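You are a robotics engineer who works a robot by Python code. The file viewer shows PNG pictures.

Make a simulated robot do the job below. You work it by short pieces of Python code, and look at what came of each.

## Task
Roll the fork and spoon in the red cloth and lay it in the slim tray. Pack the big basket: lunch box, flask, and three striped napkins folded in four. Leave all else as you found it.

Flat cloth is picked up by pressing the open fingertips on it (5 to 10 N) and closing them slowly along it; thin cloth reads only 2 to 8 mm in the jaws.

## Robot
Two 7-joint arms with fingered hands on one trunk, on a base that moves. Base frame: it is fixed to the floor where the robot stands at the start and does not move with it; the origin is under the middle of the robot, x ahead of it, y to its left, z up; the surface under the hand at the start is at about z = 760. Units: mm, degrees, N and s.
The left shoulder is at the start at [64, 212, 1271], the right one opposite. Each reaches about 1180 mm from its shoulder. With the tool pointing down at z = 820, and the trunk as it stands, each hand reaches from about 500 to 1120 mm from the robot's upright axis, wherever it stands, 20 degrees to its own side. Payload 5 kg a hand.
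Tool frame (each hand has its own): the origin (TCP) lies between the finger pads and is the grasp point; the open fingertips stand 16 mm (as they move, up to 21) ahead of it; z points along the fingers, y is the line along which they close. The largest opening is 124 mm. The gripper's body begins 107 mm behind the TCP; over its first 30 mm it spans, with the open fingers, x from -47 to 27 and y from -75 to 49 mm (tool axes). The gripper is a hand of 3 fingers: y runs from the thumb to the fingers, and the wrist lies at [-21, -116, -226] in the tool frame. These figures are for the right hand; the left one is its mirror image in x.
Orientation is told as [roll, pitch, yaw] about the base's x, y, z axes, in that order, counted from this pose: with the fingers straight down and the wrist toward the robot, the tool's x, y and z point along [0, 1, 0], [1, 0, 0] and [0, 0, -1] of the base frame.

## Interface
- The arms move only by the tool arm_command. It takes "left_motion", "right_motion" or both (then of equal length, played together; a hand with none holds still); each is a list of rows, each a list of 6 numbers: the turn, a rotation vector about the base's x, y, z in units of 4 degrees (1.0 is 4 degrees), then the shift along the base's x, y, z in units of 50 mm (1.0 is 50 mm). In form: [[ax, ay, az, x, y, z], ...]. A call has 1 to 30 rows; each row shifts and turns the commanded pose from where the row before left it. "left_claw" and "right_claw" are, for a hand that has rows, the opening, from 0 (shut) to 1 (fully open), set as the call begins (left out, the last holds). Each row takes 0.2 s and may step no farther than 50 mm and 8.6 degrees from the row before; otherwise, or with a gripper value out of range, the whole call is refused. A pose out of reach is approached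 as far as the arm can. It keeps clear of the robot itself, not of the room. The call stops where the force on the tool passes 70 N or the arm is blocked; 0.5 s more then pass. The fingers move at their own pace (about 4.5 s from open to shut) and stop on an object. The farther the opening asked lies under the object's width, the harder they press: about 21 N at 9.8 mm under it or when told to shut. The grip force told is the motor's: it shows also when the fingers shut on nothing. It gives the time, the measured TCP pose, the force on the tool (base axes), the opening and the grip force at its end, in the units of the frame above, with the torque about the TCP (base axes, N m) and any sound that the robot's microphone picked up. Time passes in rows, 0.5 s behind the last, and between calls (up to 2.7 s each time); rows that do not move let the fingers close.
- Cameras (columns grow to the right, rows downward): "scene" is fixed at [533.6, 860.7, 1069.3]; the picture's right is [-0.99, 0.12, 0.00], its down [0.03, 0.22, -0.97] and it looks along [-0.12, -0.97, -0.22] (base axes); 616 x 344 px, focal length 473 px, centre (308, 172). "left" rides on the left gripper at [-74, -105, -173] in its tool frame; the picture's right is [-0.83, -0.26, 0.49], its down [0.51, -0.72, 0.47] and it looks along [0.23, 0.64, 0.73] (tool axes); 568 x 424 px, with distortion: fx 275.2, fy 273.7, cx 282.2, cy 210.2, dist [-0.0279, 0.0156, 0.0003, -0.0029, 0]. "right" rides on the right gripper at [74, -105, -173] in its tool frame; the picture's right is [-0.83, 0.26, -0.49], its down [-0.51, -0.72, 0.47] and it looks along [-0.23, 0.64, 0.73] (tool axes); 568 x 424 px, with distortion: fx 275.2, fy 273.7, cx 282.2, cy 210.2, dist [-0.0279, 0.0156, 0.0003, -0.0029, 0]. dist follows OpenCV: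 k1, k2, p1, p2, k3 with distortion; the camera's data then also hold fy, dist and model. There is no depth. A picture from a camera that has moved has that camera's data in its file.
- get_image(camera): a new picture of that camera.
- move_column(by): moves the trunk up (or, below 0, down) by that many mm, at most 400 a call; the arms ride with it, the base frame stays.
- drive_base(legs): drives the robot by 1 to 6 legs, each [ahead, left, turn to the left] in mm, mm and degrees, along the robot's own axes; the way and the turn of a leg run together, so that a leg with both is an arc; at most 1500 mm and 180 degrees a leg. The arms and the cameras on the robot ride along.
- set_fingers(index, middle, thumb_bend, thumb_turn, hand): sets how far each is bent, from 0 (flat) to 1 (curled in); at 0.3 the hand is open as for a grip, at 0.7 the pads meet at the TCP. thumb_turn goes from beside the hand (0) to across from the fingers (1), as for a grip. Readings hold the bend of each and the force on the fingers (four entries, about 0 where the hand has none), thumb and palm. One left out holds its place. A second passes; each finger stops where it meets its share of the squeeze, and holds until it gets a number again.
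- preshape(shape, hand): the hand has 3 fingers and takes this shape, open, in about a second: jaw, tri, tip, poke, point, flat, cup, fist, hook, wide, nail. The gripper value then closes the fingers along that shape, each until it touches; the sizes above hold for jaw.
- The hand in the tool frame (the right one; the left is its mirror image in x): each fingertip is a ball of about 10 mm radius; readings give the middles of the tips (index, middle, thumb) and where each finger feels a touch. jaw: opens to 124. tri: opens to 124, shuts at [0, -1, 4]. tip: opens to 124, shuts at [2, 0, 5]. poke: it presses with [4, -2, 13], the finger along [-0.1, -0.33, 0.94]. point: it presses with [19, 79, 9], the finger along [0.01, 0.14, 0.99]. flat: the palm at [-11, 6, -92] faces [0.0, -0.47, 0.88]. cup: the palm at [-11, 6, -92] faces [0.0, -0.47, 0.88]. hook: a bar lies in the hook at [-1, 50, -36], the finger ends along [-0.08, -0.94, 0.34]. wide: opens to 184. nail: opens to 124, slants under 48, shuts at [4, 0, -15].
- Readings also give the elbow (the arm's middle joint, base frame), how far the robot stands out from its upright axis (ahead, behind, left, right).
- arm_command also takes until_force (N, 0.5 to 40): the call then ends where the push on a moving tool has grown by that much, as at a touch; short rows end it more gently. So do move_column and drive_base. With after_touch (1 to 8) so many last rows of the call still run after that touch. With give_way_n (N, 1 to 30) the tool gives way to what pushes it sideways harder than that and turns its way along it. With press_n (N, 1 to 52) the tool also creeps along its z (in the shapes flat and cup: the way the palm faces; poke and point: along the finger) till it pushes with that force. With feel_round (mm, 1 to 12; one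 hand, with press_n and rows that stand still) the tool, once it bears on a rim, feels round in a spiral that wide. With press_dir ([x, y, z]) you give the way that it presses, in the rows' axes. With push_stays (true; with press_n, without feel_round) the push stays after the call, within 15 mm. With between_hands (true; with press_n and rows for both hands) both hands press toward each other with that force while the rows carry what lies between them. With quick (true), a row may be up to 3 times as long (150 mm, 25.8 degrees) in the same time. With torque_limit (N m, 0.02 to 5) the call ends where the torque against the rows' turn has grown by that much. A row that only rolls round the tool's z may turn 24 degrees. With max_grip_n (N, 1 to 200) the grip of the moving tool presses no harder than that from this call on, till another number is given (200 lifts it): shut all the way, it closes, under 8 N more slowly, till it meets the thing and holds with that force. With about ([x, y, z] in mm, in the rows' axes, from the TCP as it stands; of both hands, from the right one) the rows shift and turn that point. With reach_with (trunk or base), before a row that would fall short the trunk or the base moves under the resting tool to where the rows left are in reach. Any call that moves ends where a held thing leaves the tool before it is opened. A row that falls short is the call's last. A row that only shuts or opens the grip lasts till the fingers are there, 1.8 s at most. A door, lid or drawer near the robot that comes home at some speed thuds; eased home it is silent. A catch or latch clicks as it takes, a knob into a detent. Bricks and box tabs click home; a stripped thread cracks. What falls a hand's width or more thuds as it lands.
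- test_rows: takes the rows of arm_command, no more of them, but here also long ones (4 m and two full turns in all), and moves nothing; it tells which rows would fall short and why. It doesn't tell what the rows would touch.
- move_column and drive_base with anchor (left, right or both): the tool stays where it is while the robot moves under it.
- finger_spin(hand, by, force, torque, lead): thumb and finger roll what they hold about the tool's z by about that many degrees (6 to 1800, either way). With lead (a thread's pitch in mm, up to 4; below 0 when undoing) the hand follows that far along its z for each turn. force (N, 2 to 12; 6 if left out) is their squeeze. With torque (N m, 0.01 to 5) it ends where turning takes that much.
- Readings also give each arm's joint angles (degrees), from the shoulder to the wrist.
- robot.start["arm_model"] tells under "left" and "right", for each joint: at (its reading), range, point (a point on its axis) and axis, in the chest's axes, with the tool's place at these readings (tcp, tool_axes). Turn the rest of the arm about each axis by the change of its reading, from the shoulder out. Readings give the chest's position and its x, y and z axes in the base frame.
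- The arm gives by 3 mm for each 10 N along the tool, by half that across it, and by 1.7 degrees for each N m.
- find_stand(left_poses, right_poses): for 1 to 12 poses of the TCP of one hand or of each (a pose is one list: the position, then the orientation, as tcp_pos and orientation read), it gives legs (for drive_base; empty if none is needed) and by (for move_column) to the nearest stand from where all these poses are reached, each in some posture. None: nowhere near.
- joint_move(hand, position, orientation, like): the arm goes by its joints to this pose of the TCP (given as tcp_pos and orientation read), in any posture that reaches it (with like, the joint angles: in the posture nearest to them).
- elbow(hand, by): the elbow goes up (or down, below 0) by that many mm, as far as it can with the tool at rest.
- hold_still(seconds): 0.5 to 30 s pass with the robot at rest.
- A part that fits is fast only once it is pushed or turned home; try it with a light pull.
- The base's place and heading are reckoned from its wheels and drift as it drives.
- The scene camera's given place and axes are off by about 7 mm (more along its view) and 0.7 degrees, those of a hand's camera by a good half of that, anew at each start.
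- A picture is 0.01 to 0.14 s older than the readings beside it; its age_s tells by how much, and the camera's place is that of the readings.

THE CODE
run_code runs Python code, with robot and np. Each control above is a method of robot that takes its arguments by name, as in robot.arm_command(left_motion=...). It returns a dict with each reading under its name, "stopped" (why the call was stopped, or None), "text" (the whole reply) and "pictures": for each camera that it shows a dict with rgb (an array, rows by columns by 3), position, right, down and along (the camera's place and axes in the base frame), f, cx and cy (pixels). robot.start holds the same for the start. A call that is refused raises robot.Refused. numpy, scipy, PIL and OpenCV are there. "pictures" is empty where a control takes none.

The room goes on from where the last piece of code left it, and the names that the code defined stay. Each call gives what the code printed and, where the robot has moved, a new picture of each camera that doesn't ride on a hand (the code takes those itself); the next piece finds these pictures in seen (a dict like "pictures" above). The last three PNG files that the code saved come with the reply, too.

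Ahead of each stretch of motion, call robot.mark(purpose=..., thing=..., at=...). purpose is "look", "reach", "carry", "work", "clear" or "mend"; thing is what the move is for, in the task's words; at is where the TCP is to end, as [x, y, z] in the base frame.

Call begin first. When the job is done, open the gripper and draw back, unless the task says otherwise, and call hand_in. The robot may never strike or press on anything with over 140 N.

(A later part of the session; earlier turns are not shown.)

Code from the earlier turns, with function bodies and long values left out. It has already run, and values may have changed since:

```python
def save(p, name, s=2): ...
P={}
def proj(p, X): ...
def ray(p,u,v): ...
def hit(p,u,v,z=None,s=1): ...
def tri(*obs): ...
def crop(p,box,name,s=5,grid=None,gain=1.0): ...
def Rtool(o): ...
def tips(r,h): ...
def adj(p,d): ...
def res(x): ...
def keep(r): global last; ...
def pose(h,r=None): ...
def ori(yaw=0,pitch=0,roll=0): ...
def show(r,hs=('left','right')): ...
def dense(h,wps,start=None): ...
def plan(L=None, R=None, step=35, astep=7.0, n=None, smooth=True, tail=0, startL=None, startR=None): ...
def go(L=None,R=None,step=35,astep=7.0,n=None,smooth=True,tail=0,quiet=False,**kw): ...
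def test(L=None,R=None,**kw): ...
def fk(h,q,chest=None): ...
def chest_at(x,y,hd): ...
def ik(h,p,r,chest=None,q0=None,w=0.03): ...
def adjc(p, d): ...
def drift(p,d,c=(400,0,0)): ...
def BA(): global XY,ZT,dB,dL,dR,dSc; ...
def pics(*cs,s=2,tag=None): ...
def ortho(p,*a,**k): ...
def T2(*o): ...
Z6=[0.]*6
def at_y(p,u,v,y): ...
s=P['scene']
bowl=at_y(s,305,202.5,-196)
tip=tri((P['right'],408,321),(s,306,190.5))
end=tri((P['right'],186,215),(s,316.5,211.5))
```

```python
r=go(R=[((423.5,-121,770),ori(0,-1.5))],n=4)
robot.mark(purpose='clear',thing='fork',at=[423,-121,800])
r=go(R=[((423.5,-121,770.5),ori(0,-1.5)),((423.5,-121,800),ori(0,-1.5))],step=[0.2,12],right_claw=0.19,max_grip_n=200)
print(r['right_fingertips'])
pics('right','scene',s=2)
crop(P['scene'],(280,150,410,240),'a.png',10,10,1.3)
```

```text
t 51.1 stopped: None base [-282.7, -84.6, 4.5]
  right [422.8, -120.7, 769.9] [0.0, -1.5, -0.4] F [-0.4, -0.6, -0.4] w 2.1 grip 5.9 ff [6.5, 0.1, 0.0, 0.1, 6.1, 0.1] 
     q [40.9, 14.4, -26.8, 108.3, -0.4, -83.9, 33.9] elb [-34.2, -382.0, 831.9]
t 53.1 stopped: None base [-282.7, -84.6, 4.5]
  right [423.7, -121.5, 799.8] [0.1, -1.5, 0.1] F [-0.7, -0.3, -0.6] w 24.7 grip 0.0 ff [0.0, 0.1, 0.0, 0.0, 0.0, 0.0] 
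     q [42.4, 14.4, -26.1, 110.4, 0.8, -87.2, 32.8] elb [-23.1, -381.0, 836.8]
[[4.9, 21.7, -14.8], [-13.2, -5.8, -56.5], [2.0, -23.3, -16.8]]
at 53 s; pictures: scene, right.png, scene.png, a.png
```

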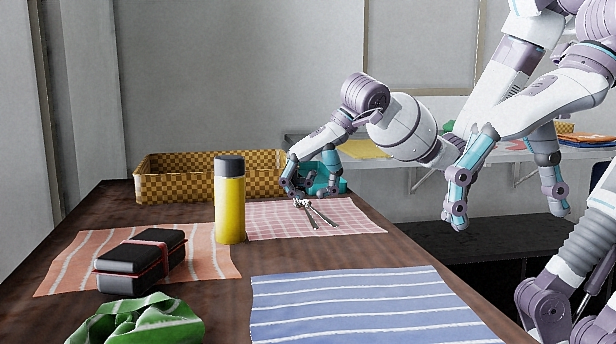

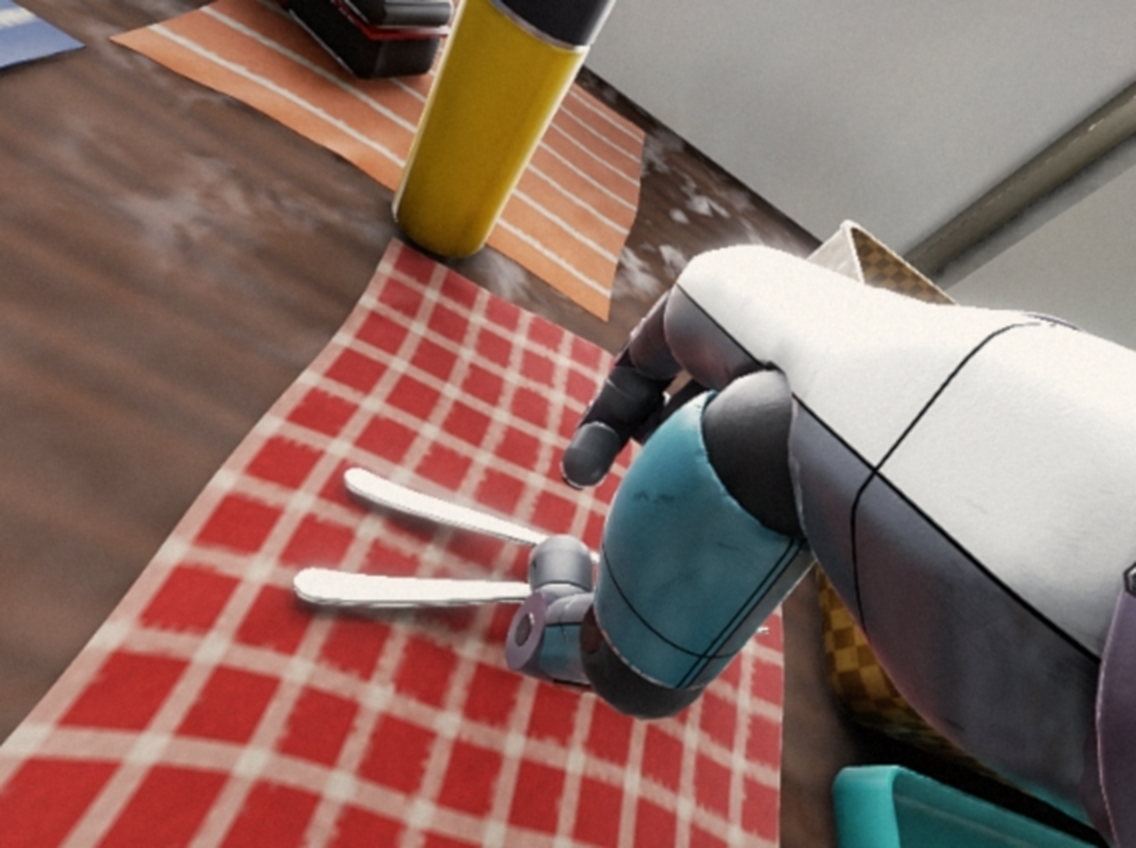

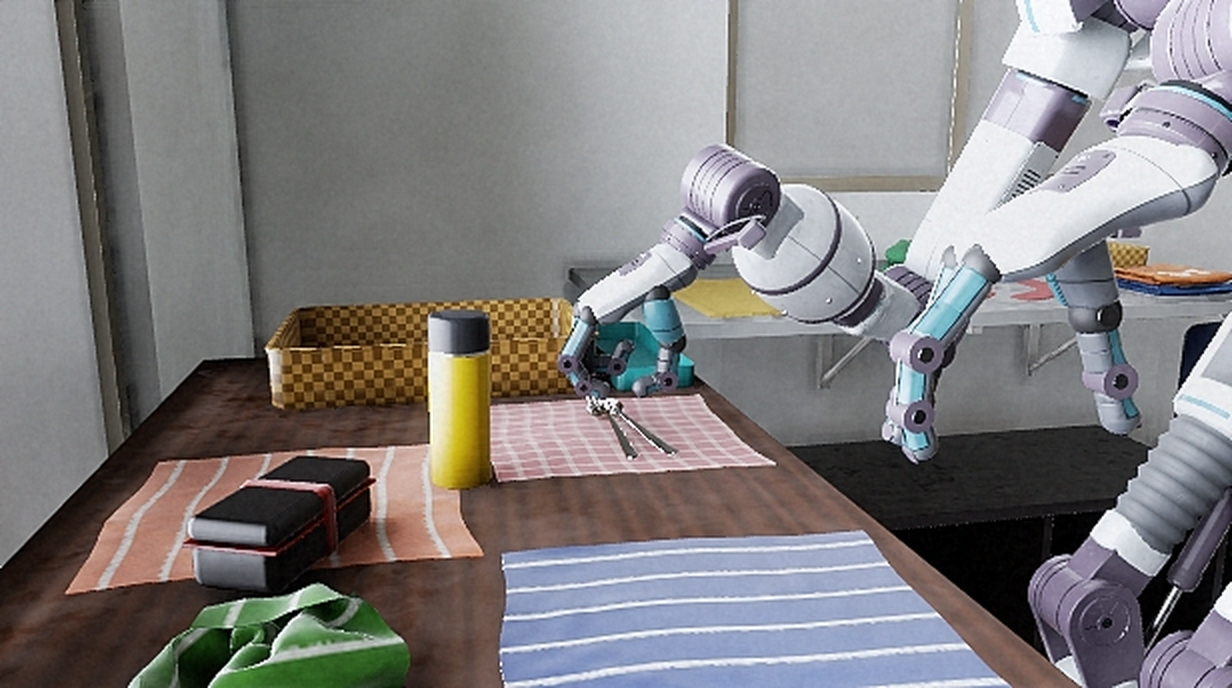

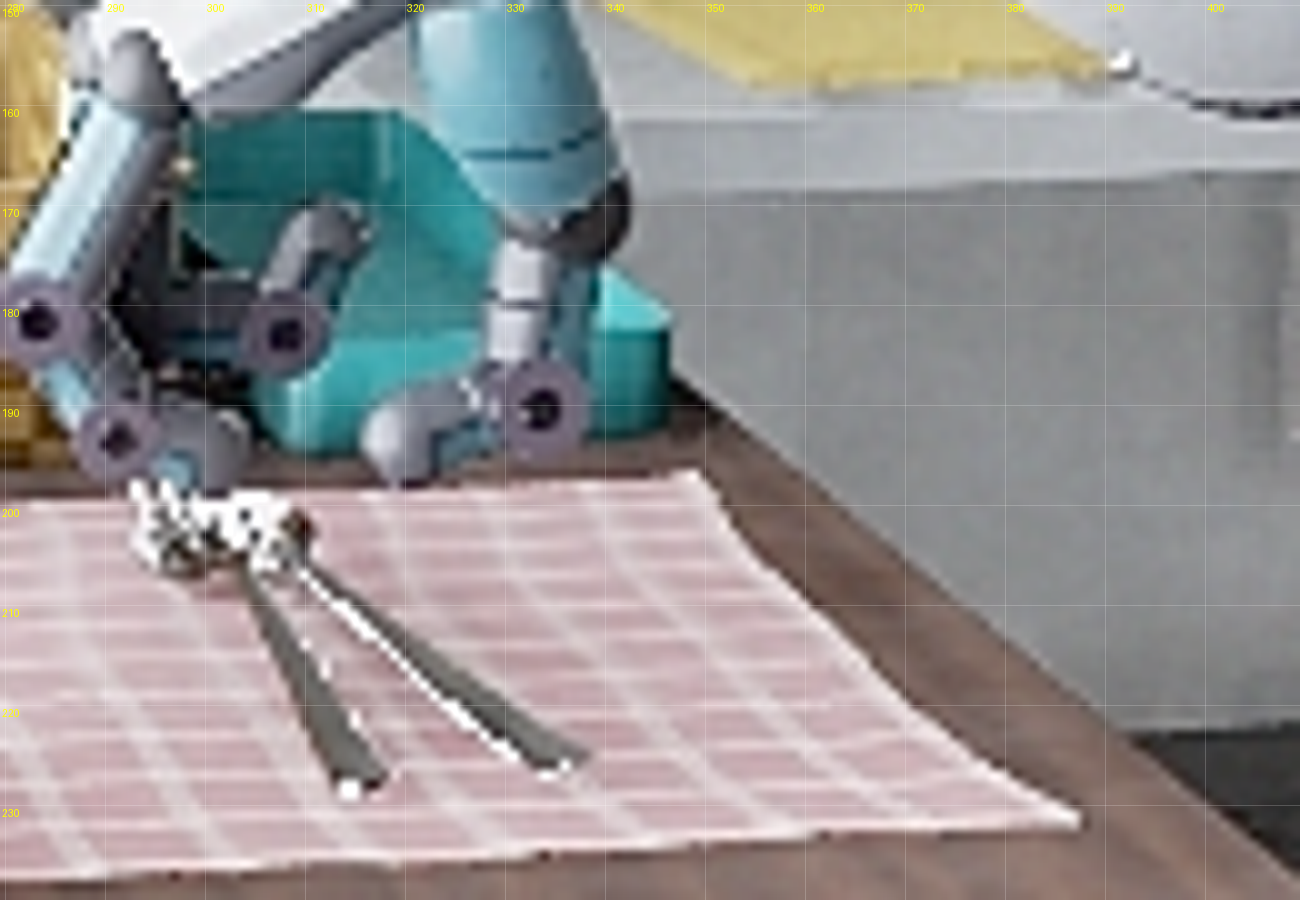

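```python
r2=P['right']
for n,uv,z in [('spoon',(440,592),770),('spoon',(525,592),773),('fork',(460,515),769),('fork',(530,538),772)]: print(n,hit(r2,*uv,z=z,s=2).round(1))
robot.mark(purpose='work',thing='fork and spoon',at=[418,-118,780])
r=keep(robot.preshape(shape='jaw',hand='right'))
r=go(R=[((417,-117,798),ori(3.3)),((417,-117,780),ori(3.3))],step=[1.3,7],right_claw=0.5)
r=keep(robot.arm_command(right_motion=[Z6]*7,right_claw=0.18)); show(r,['right'])
pics('right','scene',s=2)
crop(P['scene'],(280,150,410,240),'a.png',10,10,1.3)
```

```text
spoon [392.  -92.3 770. ]
spoon [ 406.  -123.2  773. ]
fork [424.8 -87.  769. ]
fork [ 429.2 -117.9  772. ]
t 56.4 stopped: None base [-282.7, -84.6, 4.5]
  right [416.8, -116.1, 779.9] [0.2, 0.3, 3.4] F [-0.7, -0.1, -0.3] w 61.9 grip 0.0 ff [0.1, 0.1, 0.0, 0.0, 0.0, 0.0] 
     q [42.0, 15.1, -26.8, 109.1, 3.7, -85.6, 31.0] elb [-25.8, -386.9, 836.0]
t 58.8 stopped: None base [-282.7, -84.6, 4.5]
  right [416.7, -116.2, 779.9] [0.2, 0.3, 3.4] F [-0.6, -0.3, -0.1] w 21.1 grip 0.0 ff [0.1, 0.0, 0.1, 0.0, 0.1, 0.0] 
     q [42.0, 15.1, -26.8, 109.1, 3.7, -85.6, 31.0] elb [-26.0, -387.9, 836.1]
at 59 s; pictures: scene, right.png, scene.png, a.png
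```

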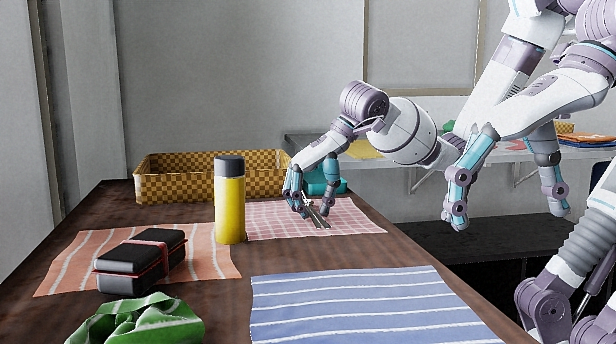

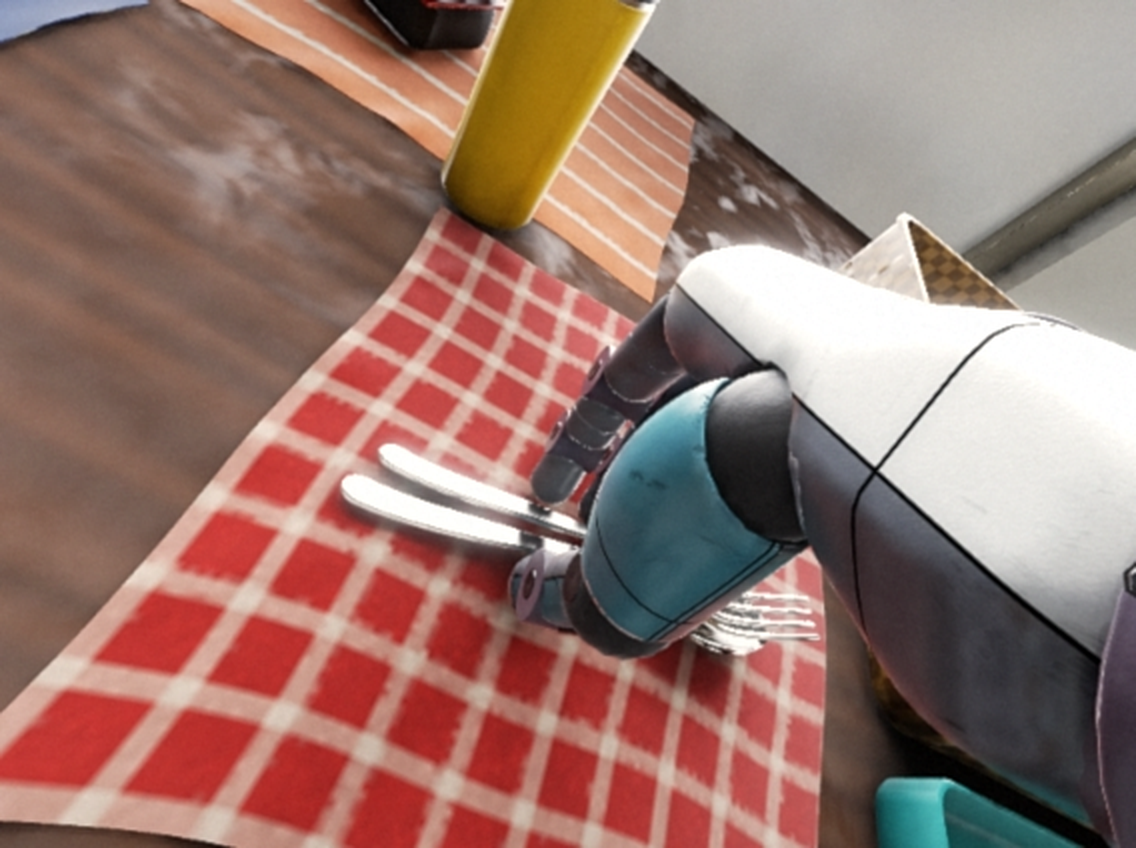

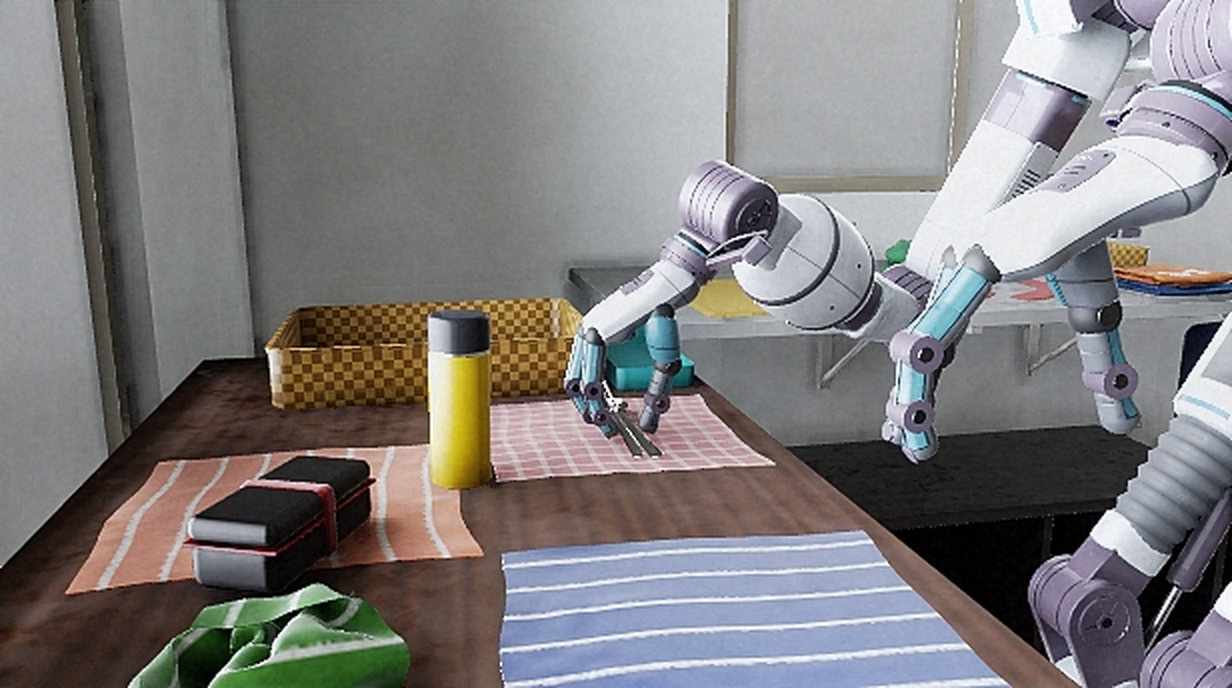

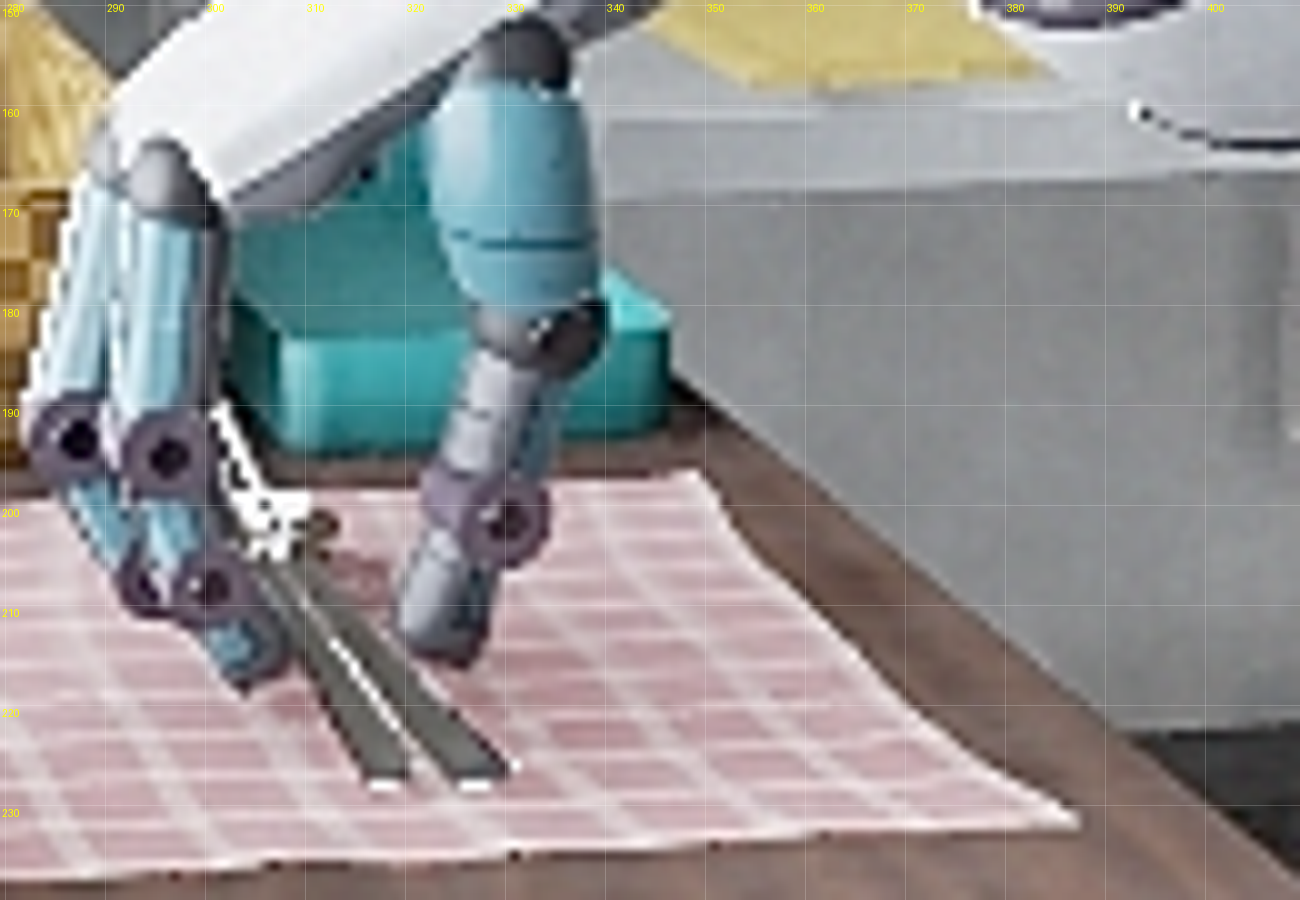

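```python
robot.mark(purpose='reach',thing='red cloth',at=[330,-245,778])
r=go(L=[((238,330,905),ori(4)),((245,300,895),ori(4)),((290,60,840),ori(3.3)),((314,-33,800),ori(3.3))],
     R=[((417,-116,783),ori(3.3)),((415,-118,815),ori(3.3)),((345,-232,820),ori(3.3)),((330,-245,800),ori(3.3))],step=[3,14,38,25],left_claw=0.29,right_claw=0.29)
pics('left','right',s=2)
ortho(P['right'],xr=(230,620),yr=(-330,50),z=763,sc=2.5,grid=20,name='a.png')
```

```text
t 62.5 stopped: None base [-282.6, -84.6, 4.5]
  left [314.1, -33.1, 800.2] [0.1, 0.1, 3.5] F [0.1, 0.1, -0.2] w 35.9 grip 0.1 ff [0.0, 0.0, 0.0, 0.0, 0.1, 0.0] 
     q [37.3, 12.0, -34.8, 120.0, -3.9, -93.4, 35.2] elb [-111.0, 219.9, 817.9]
  right [330.4, -245.4, 800.3] [-0.4, -0.1, 3.4] F [-0.4, -0.4, -0.1] w 33.3 grip 0.0 ff [0.0, 0.0, 0.0, 0.0, 0.0, 0.1] 
     q [28.8, 27.2, -16.0, 125.3, 11.9, -86.0, 28.5] elb [-121.1, -495.9, 845.0]
at 62 s; pictures: scene, left.png, right.png, a.png
```

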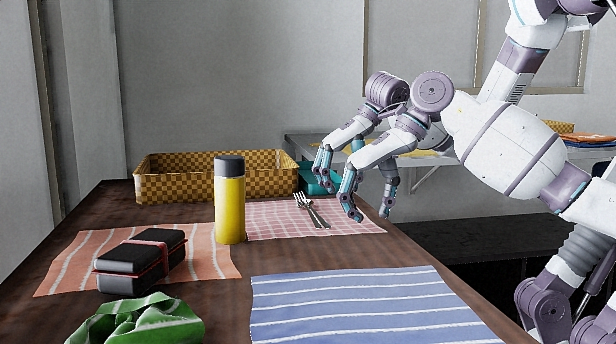

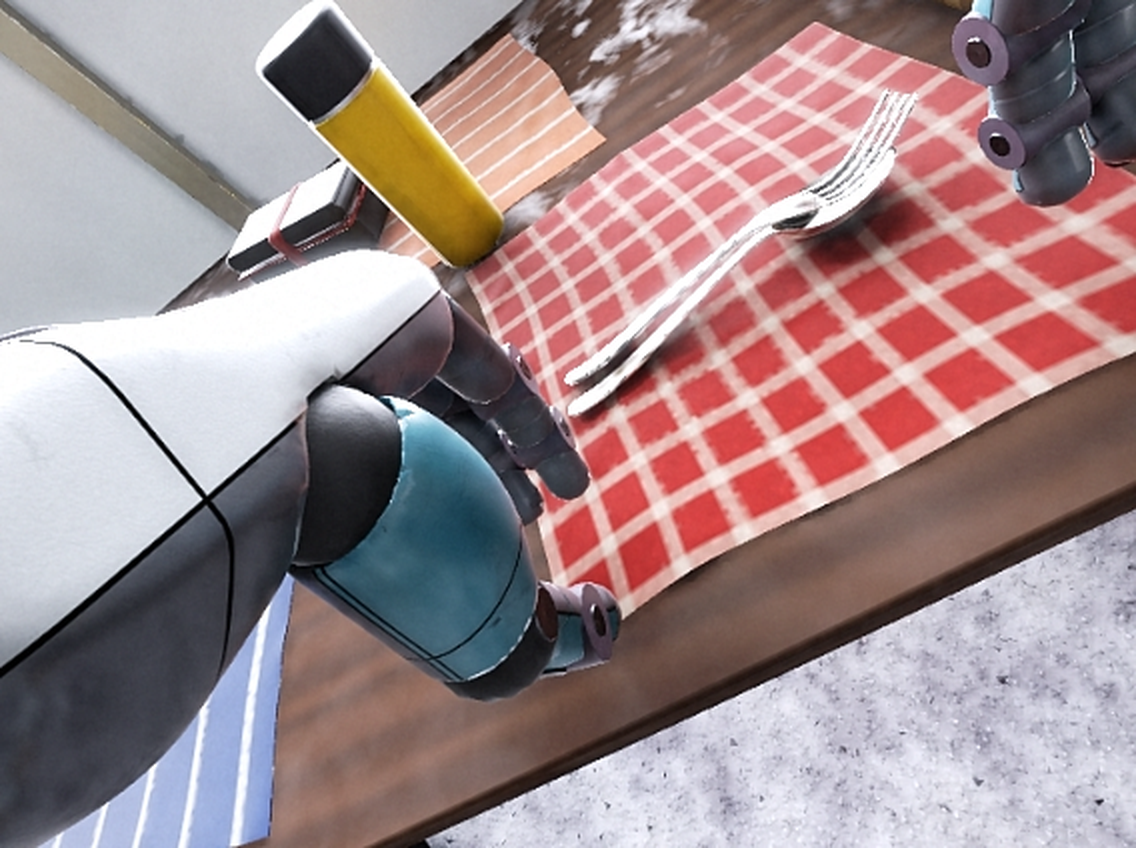

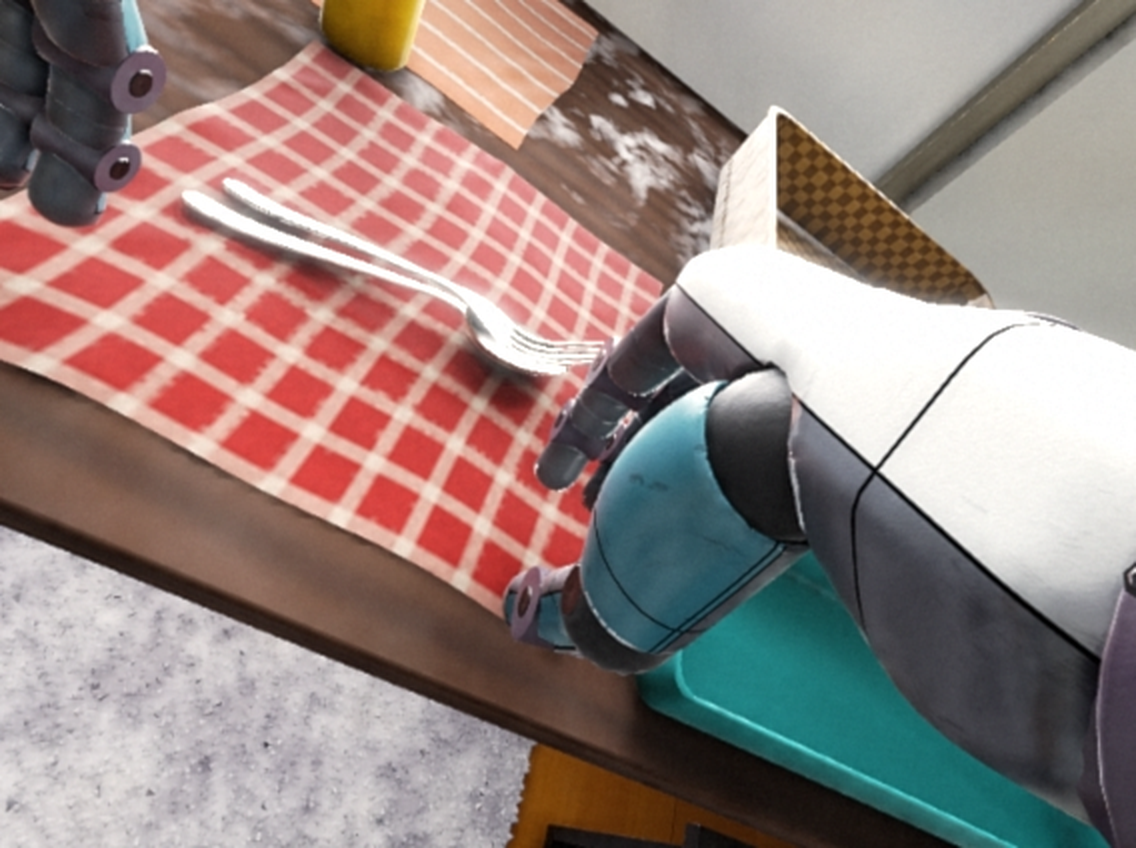

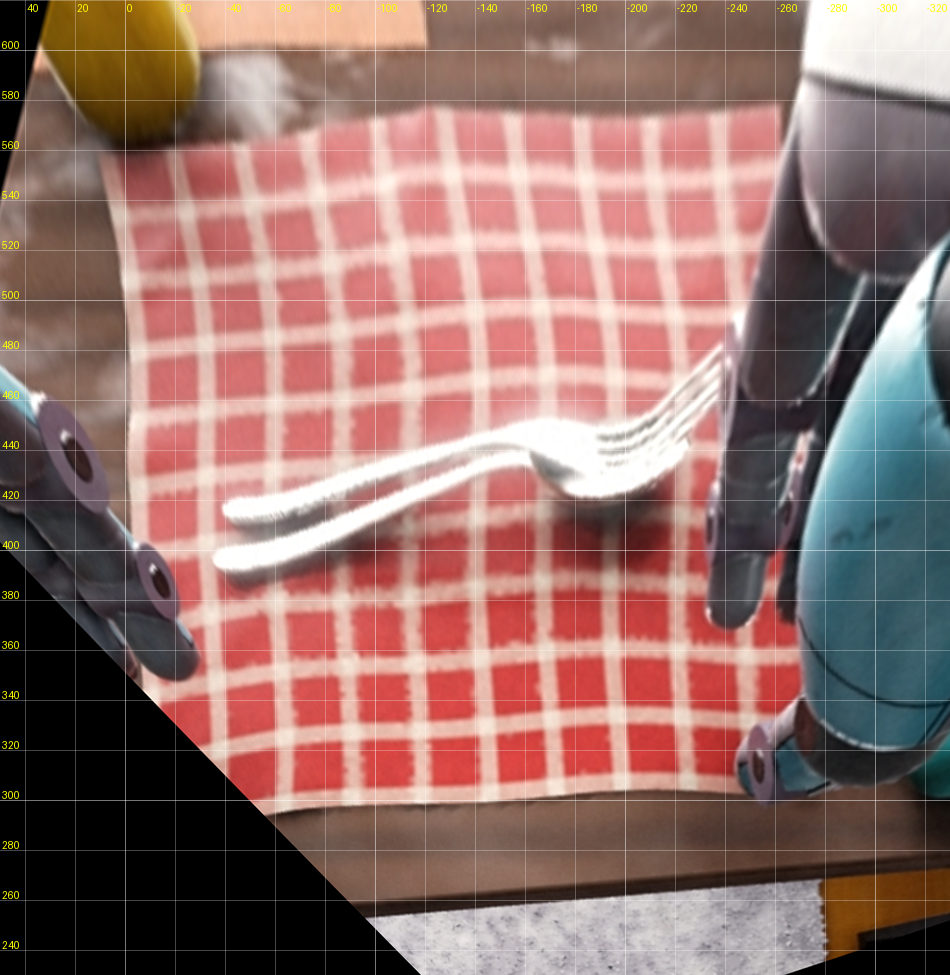

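```python
ortho(P['left'],xr=(230,620),yr=(-330,50),z=763,sc=2.5,grid=20,name='a.png')
l,r2=P['left'],P['right']
print('tine near',T2((l,915,95),(r2,603,360)),'spoon tip',T2((l,893,150),(r2,565,370)),'spoon end',T2((l,569,412),(r2,183,196)),'fork end',T2((l,566,380),(r2,223,182)))
print('orange nr',T2((l,606,139),(r2,517,150)), 'neck',T2((l,770,226),(r2,465,302)))
```

```text
tine near (array([ 421.5, -230.7,  802.9]), array([0., 0.])) spoon tip (array([ 419.6, -219.9,  784.9]), array([0.2, 0.2])) spoon end (array([389.8, -40.6, 769.8]), array([1.2, 1.2])) fork end (array([408.4, -44.4, 771.4]), array([1.3, 1.3]))
orange nr (array([ 595.7, -121.9,  767.6]), array([1., 1.])) neck (array([ 412.6, -161.7,  790.1]), array([0.1, 0.1]))
at 62 s; pictures: a.png
```

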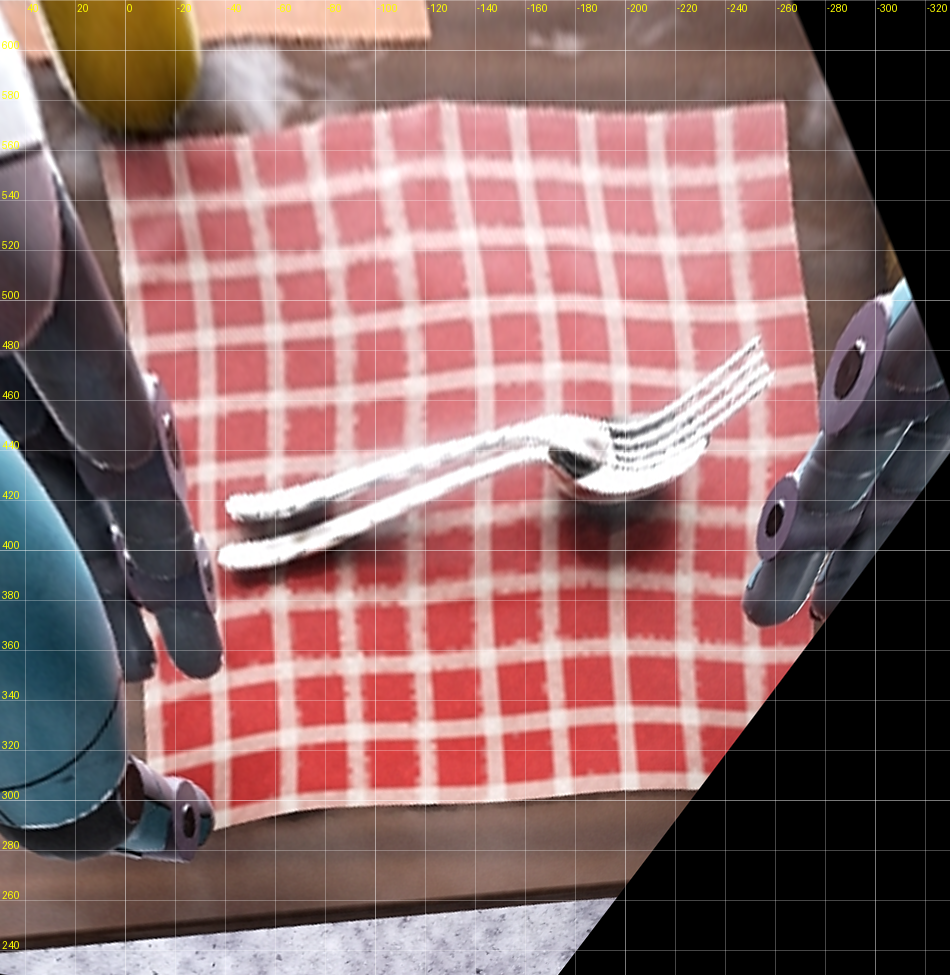

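```python
r=go(L=[((319,-35,781),ori(3.3))],R=[((333,-245,781),ori(3.3))],n=3)
r=keep(robot.arm_command(left_motion=[Z6]*3,right_motion=[Z6]*3,press_n=6)); show(r)
r=keep(robot.arm_command(left_motion=[Z6]*8,right_motion=[Z6]*8,left_claw=0,right_claw=0,press_n=6)); show(r)
print(r['left_fingertips'],r['right_fingertips'])
pics('left','right','scene',s=2)
```

```text
t 63.5 stopped: None base [-282.7, -84.6, 4.5]
  left [318.7, -34.8, 781.0] [-0.1, -0.1, 3.1] F [-0.1, 0.1, 0.0] w 35.9 grip 0.0 ff [0.0, 0.0, 0.0, 0.0, 0.0, 0.0] 
     q [36.5, 12.2, -35.0, 118.1, -4.1, -90.3, 35.3] elb [-118.0, 221.1, 815.9]
  right [333.2, -245.4, 780.5] [0.0, -0.2, 3.4] F [-1.1, -0.6, -0.5] w 33.3 grip 0.0 ff [0.1, 0.0, 0.0, 0.1, 0.0, 0.0] 
     q [27.7, 27.0, -16.1, 123.4, 11.5, -83.0, 28.4] elb [-129.9, -495.0, 843.0]
t 64.6 stopped: None base [-282.6, -84.6, 4.5]
  left [319.0, -35.0, 780.3] [-0.2, -0.5, 3.1] F [0.3, 0.5, 6.3] w 36.4 grip 0.1 ff [3.8, 0.1, 0.0, 0.0, 0.7, 0.1] 
     q [36.3, 12.2, -35.0, 118.0, -4.3, -89.7, 35.4] elb [-120.0, 221.0, 816.0]
  right [332.4, -244.8, 776.9] [0.1, -0.1, 3.4] F [-0.6, -0.4, 7.9] w 35.4 grip 0.1 ff [0.7, 0.0, 0.1, 0.1, 6.6, 0.0] 
     q [27.5, 26.9, -16.2, 123.0, 11.4, -82.6, 28.4] elb [-130.9, -494.2, 842.1]
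t 68.3 stopped: None base [-282.7, -84.6, 4.5]
  left [318.9, -34.3, 781.0] [-0.1, -0.1, 3.1] F [-0.2, 1.2, 6.0] w 0.0 grip 21.0 ff [0.1, 0.0, 0.0, 0.1, 5.5, 0.0] 
     q [36.5, 12.2, -34.9, 118.0, -4.1, -90.2, 35.2] elb [-118.1, 220.9, 816.1]
  right [333.1, -244.8, 777.2] [0.2, -0.1, 3.4] F [-0.5, -0.4, 6.3] w 0.0 grip 21.2 ff [0.1, 0.0, 0.1, 0.1, 5.9, 0.0] 
     q [27.7, 26.8, -16.1, 122.9, 11.5, -82.7, 28.3] elb [-129.9, -494.1, 842.1]
[[-8.3, 6.9, 6.1], [15.7, 1.0, 3.8], [-1.4, -10.8, 3.7]] [[4.0, 4.6, 4.6], [-15.2, 2.3, 4.7], [-0.6, -9.9, 4.3]]
at 69 s; pictures: scene, left.png, right.png, scene.png
```

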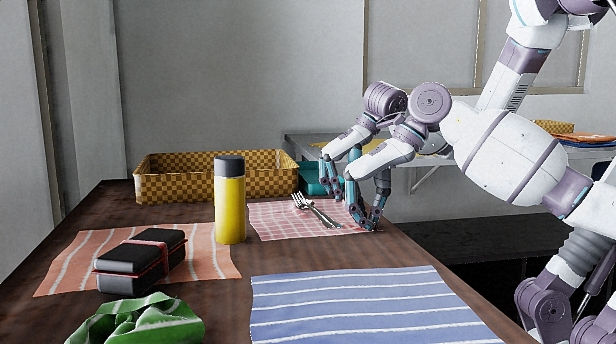

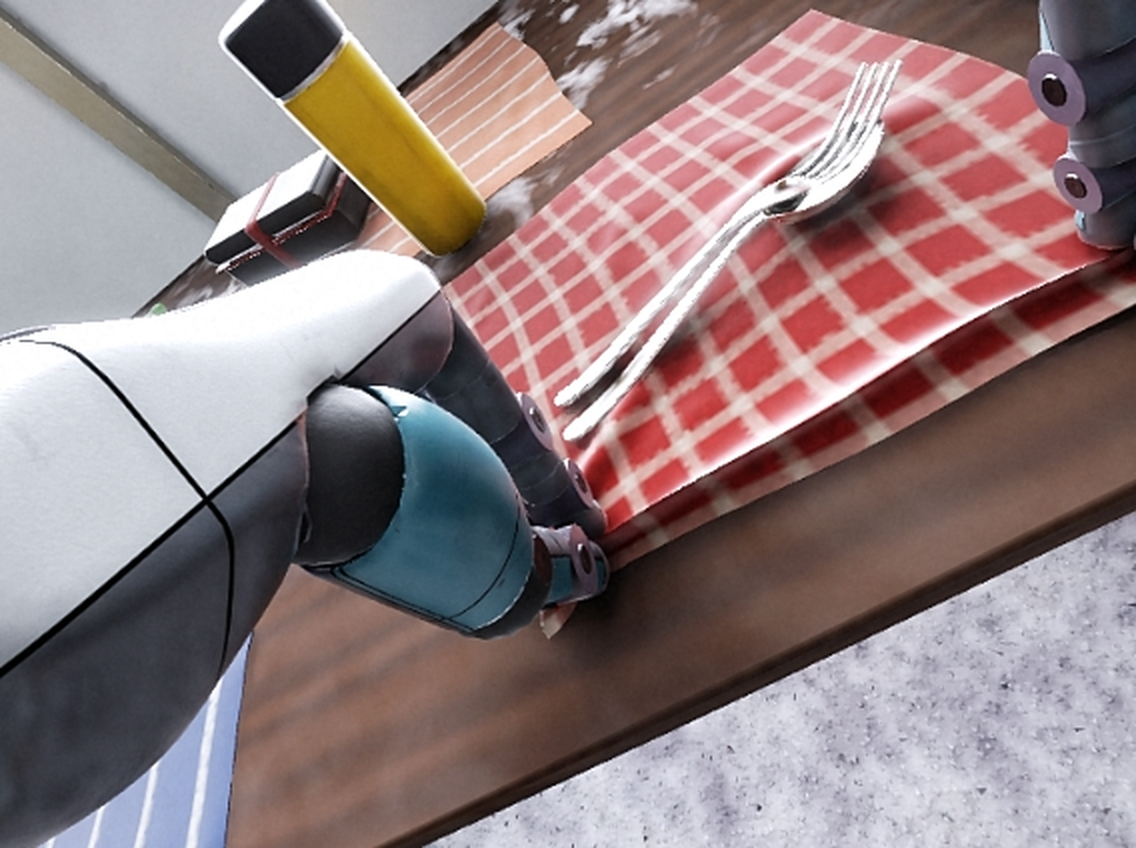

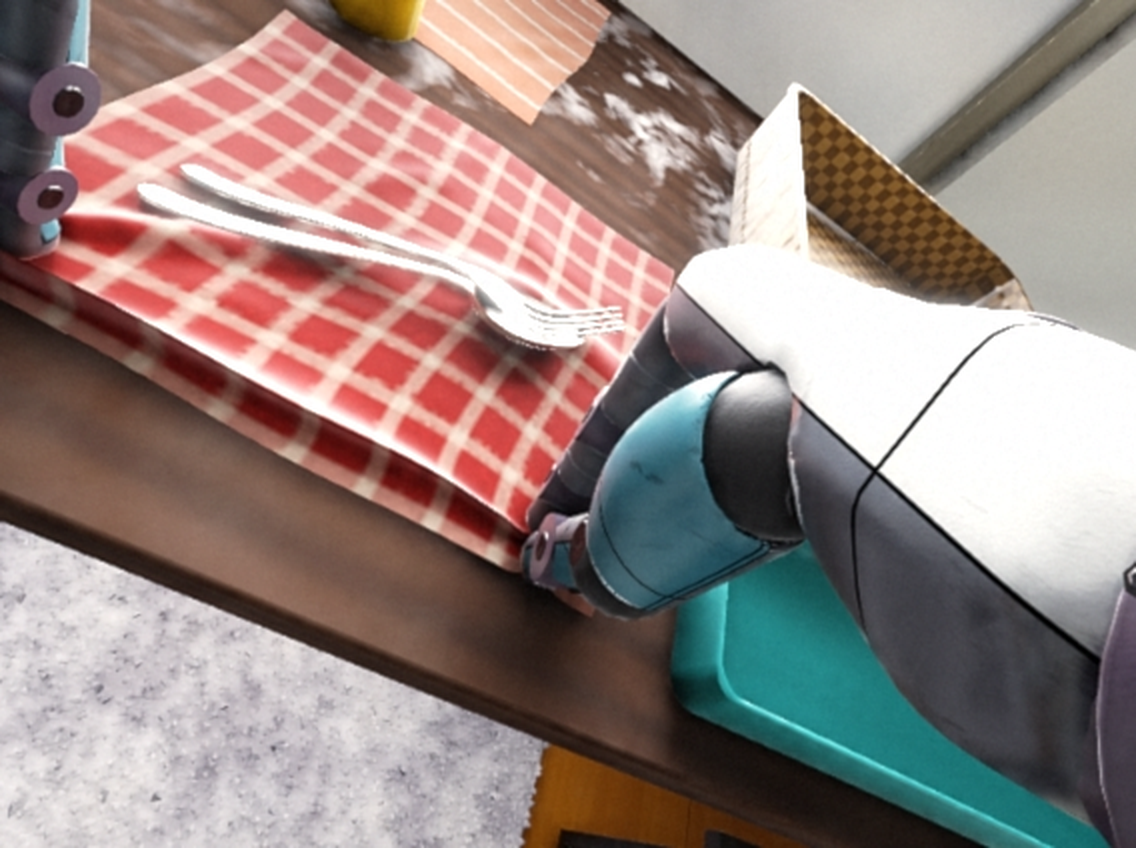

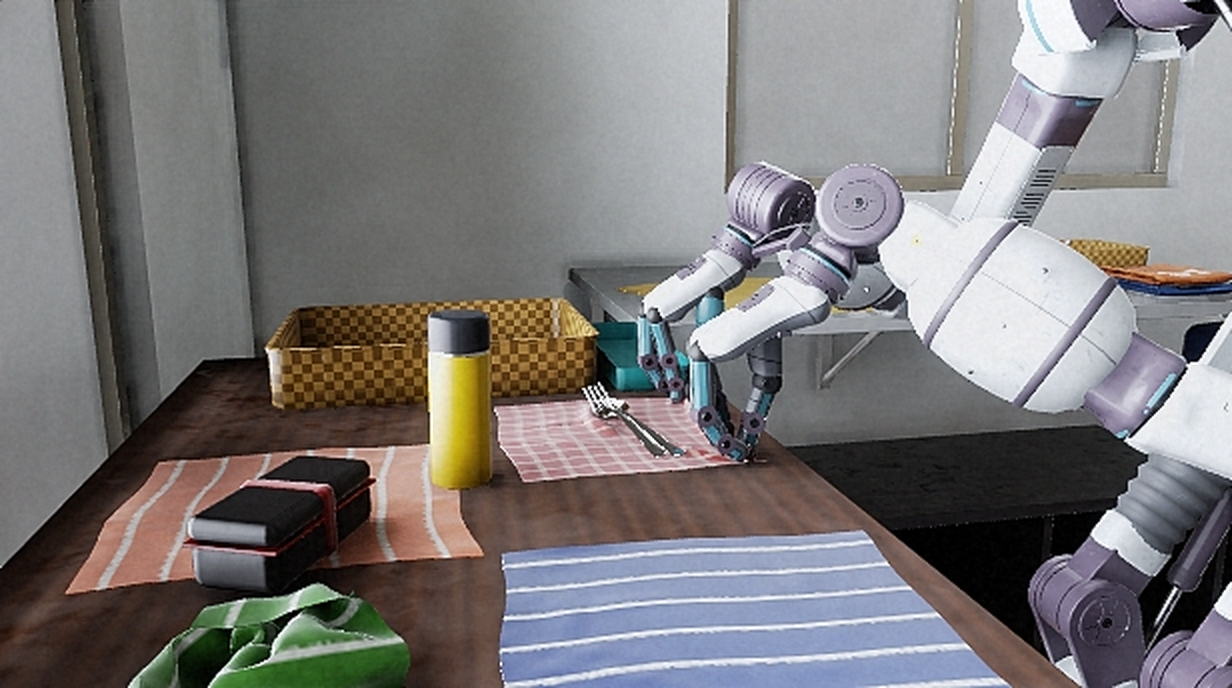

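```python
ortho(P['left'],xr=(230,620),yr=(-330,50),z=763,sc=2.5,grid=20,name='a.png')
ortho(P['right'],xr=(230,620),yr=(-330,50),z=763,sc=2.5,grid=20,name='b.png')
l,r2=P['left'],P['right']
print('tine near',T2((l,900,62),(r2,624,329)),'spoon tip',T2((l,882,123),(r2,585,340)),'spoon end',T2((l,565,437),(r2,139,187)),'fork end',T2((l,557,404),(r2,182,168)))
crop(P['scene'],(280,170,410,250),'c.png',10,10,1.3)
```

```text
tine near (array([ 424. , -227. ,  802.4]), array([0.2, 0.2])) spoon tip (array([ 420.1, -216.3,  786. ]), array([0.6, 0.6])) spoon end (array([366.9, -43.8, 769.6]), array([0.9, 0.9])) fork end (array([386.9, -44.1, 769.2]), array([0.9, 0.9]))
at 69 s; pictures: a.png, b.png, c.png
```

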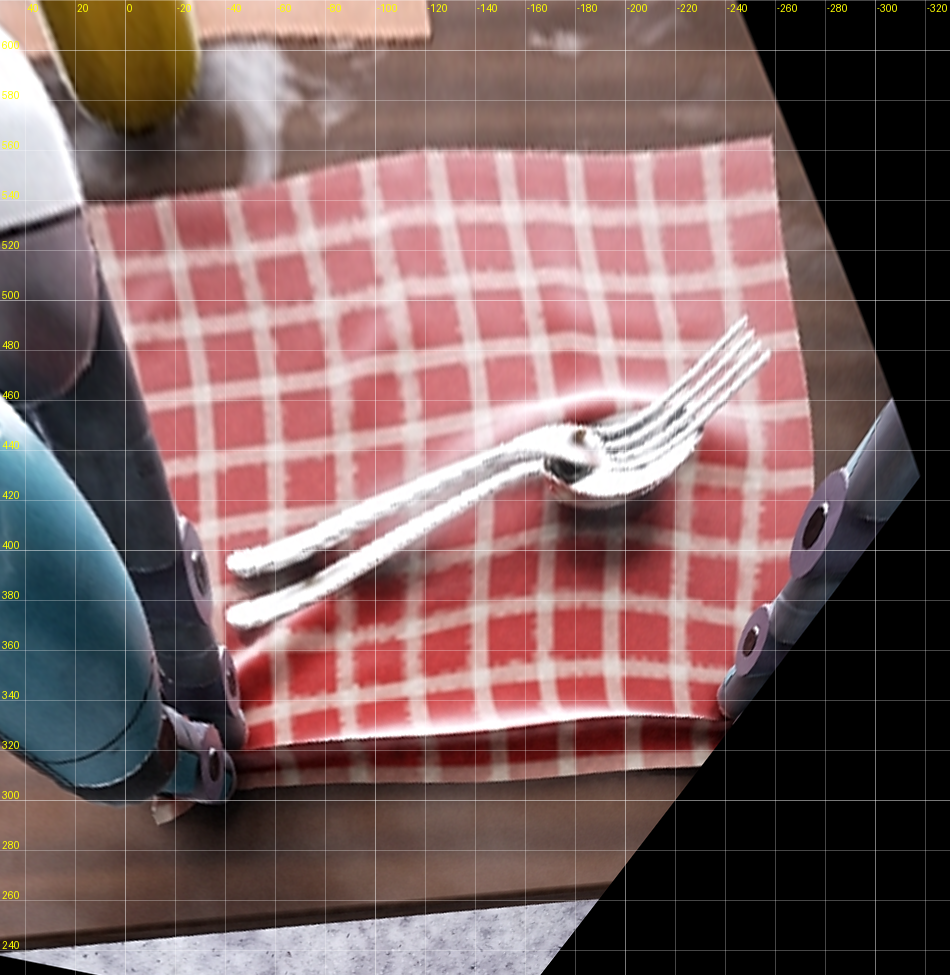

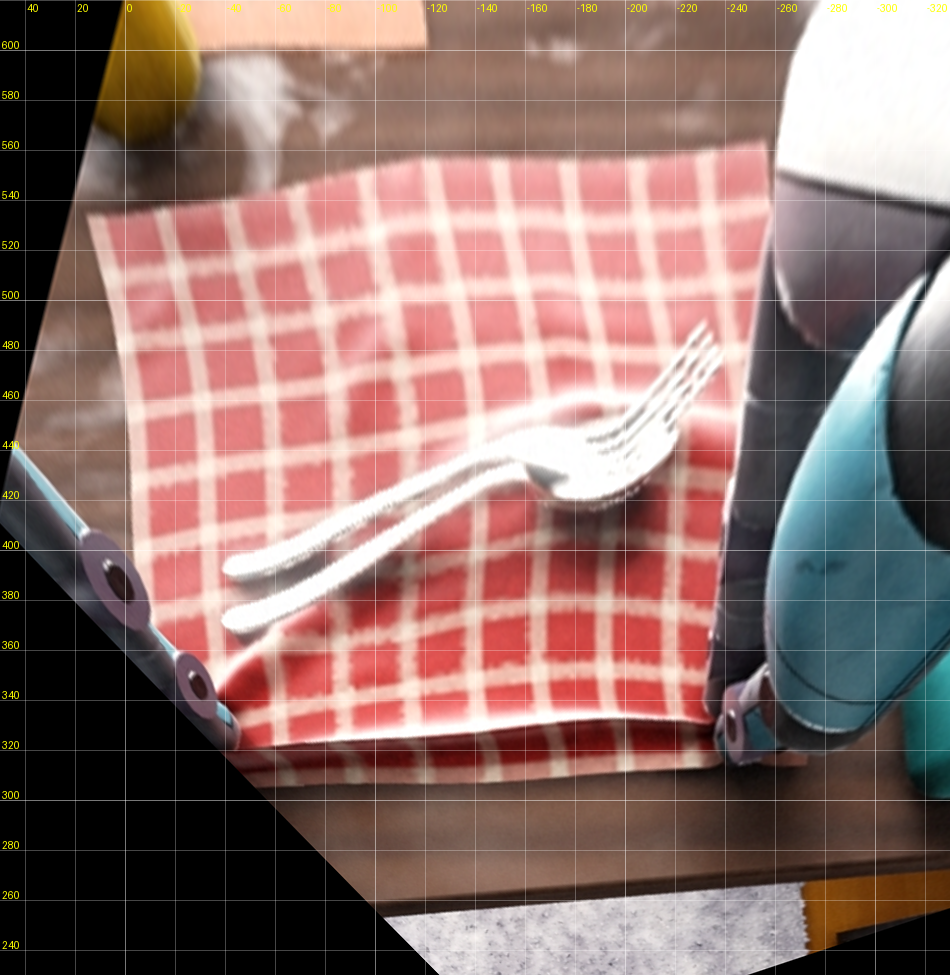

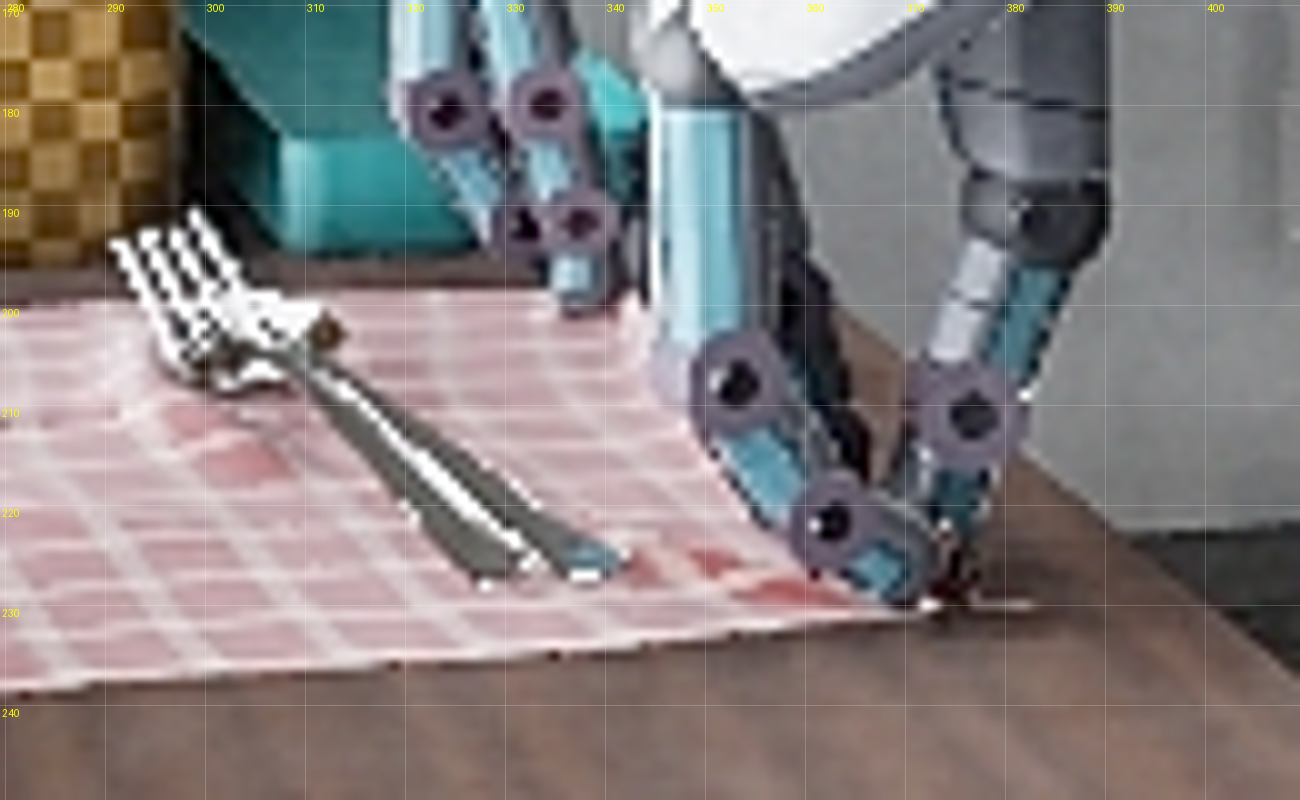

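```python
robot.mark(purpose='work',thing='red cloth',at=[292,-245,800])
r=go(L=[((316,-34,790),ori(3.3)),((298,-34,803),ori(3.3))],R=[((329,-245,787),ori(3.3)),((292,-245,800),ori(3.3))],step=[6,9])
pics('left','right','scene',s=2)
```

```text
t 71.2 stopped: None base [-282.7, -84.6, 4.5]
  left [298.0, -34.8, 800.1] [0.0, -0.2, 3.1] F [0.0, -0.4, 0.0] w 0.0 grip 21.2 ff [0.1, 0.1, 0.0, 0.0, 0.1, 0.0] 
     q [35.6, 12.3, -35.0, 122.1, -4.7, -93.5, 35.1] elb [-125.9, 220.9, 813.9]
  right [292.1, -245.5, 797.1] [0.2, -0.1, 2.9] F [-0.1, 0.1, -1.1] w 0.0 grip 21.3 ff [0.1, 0.0, 0.0, 0.0, 0.1, 0.0] 
     q [24.1, 27.7, -15.2, 129.7, 10.6, -86.1, 29.9] elb [-156.1, -502.9, 843.2]
at 72 s; pictures: scene, left.png, right.png, scene.png
```

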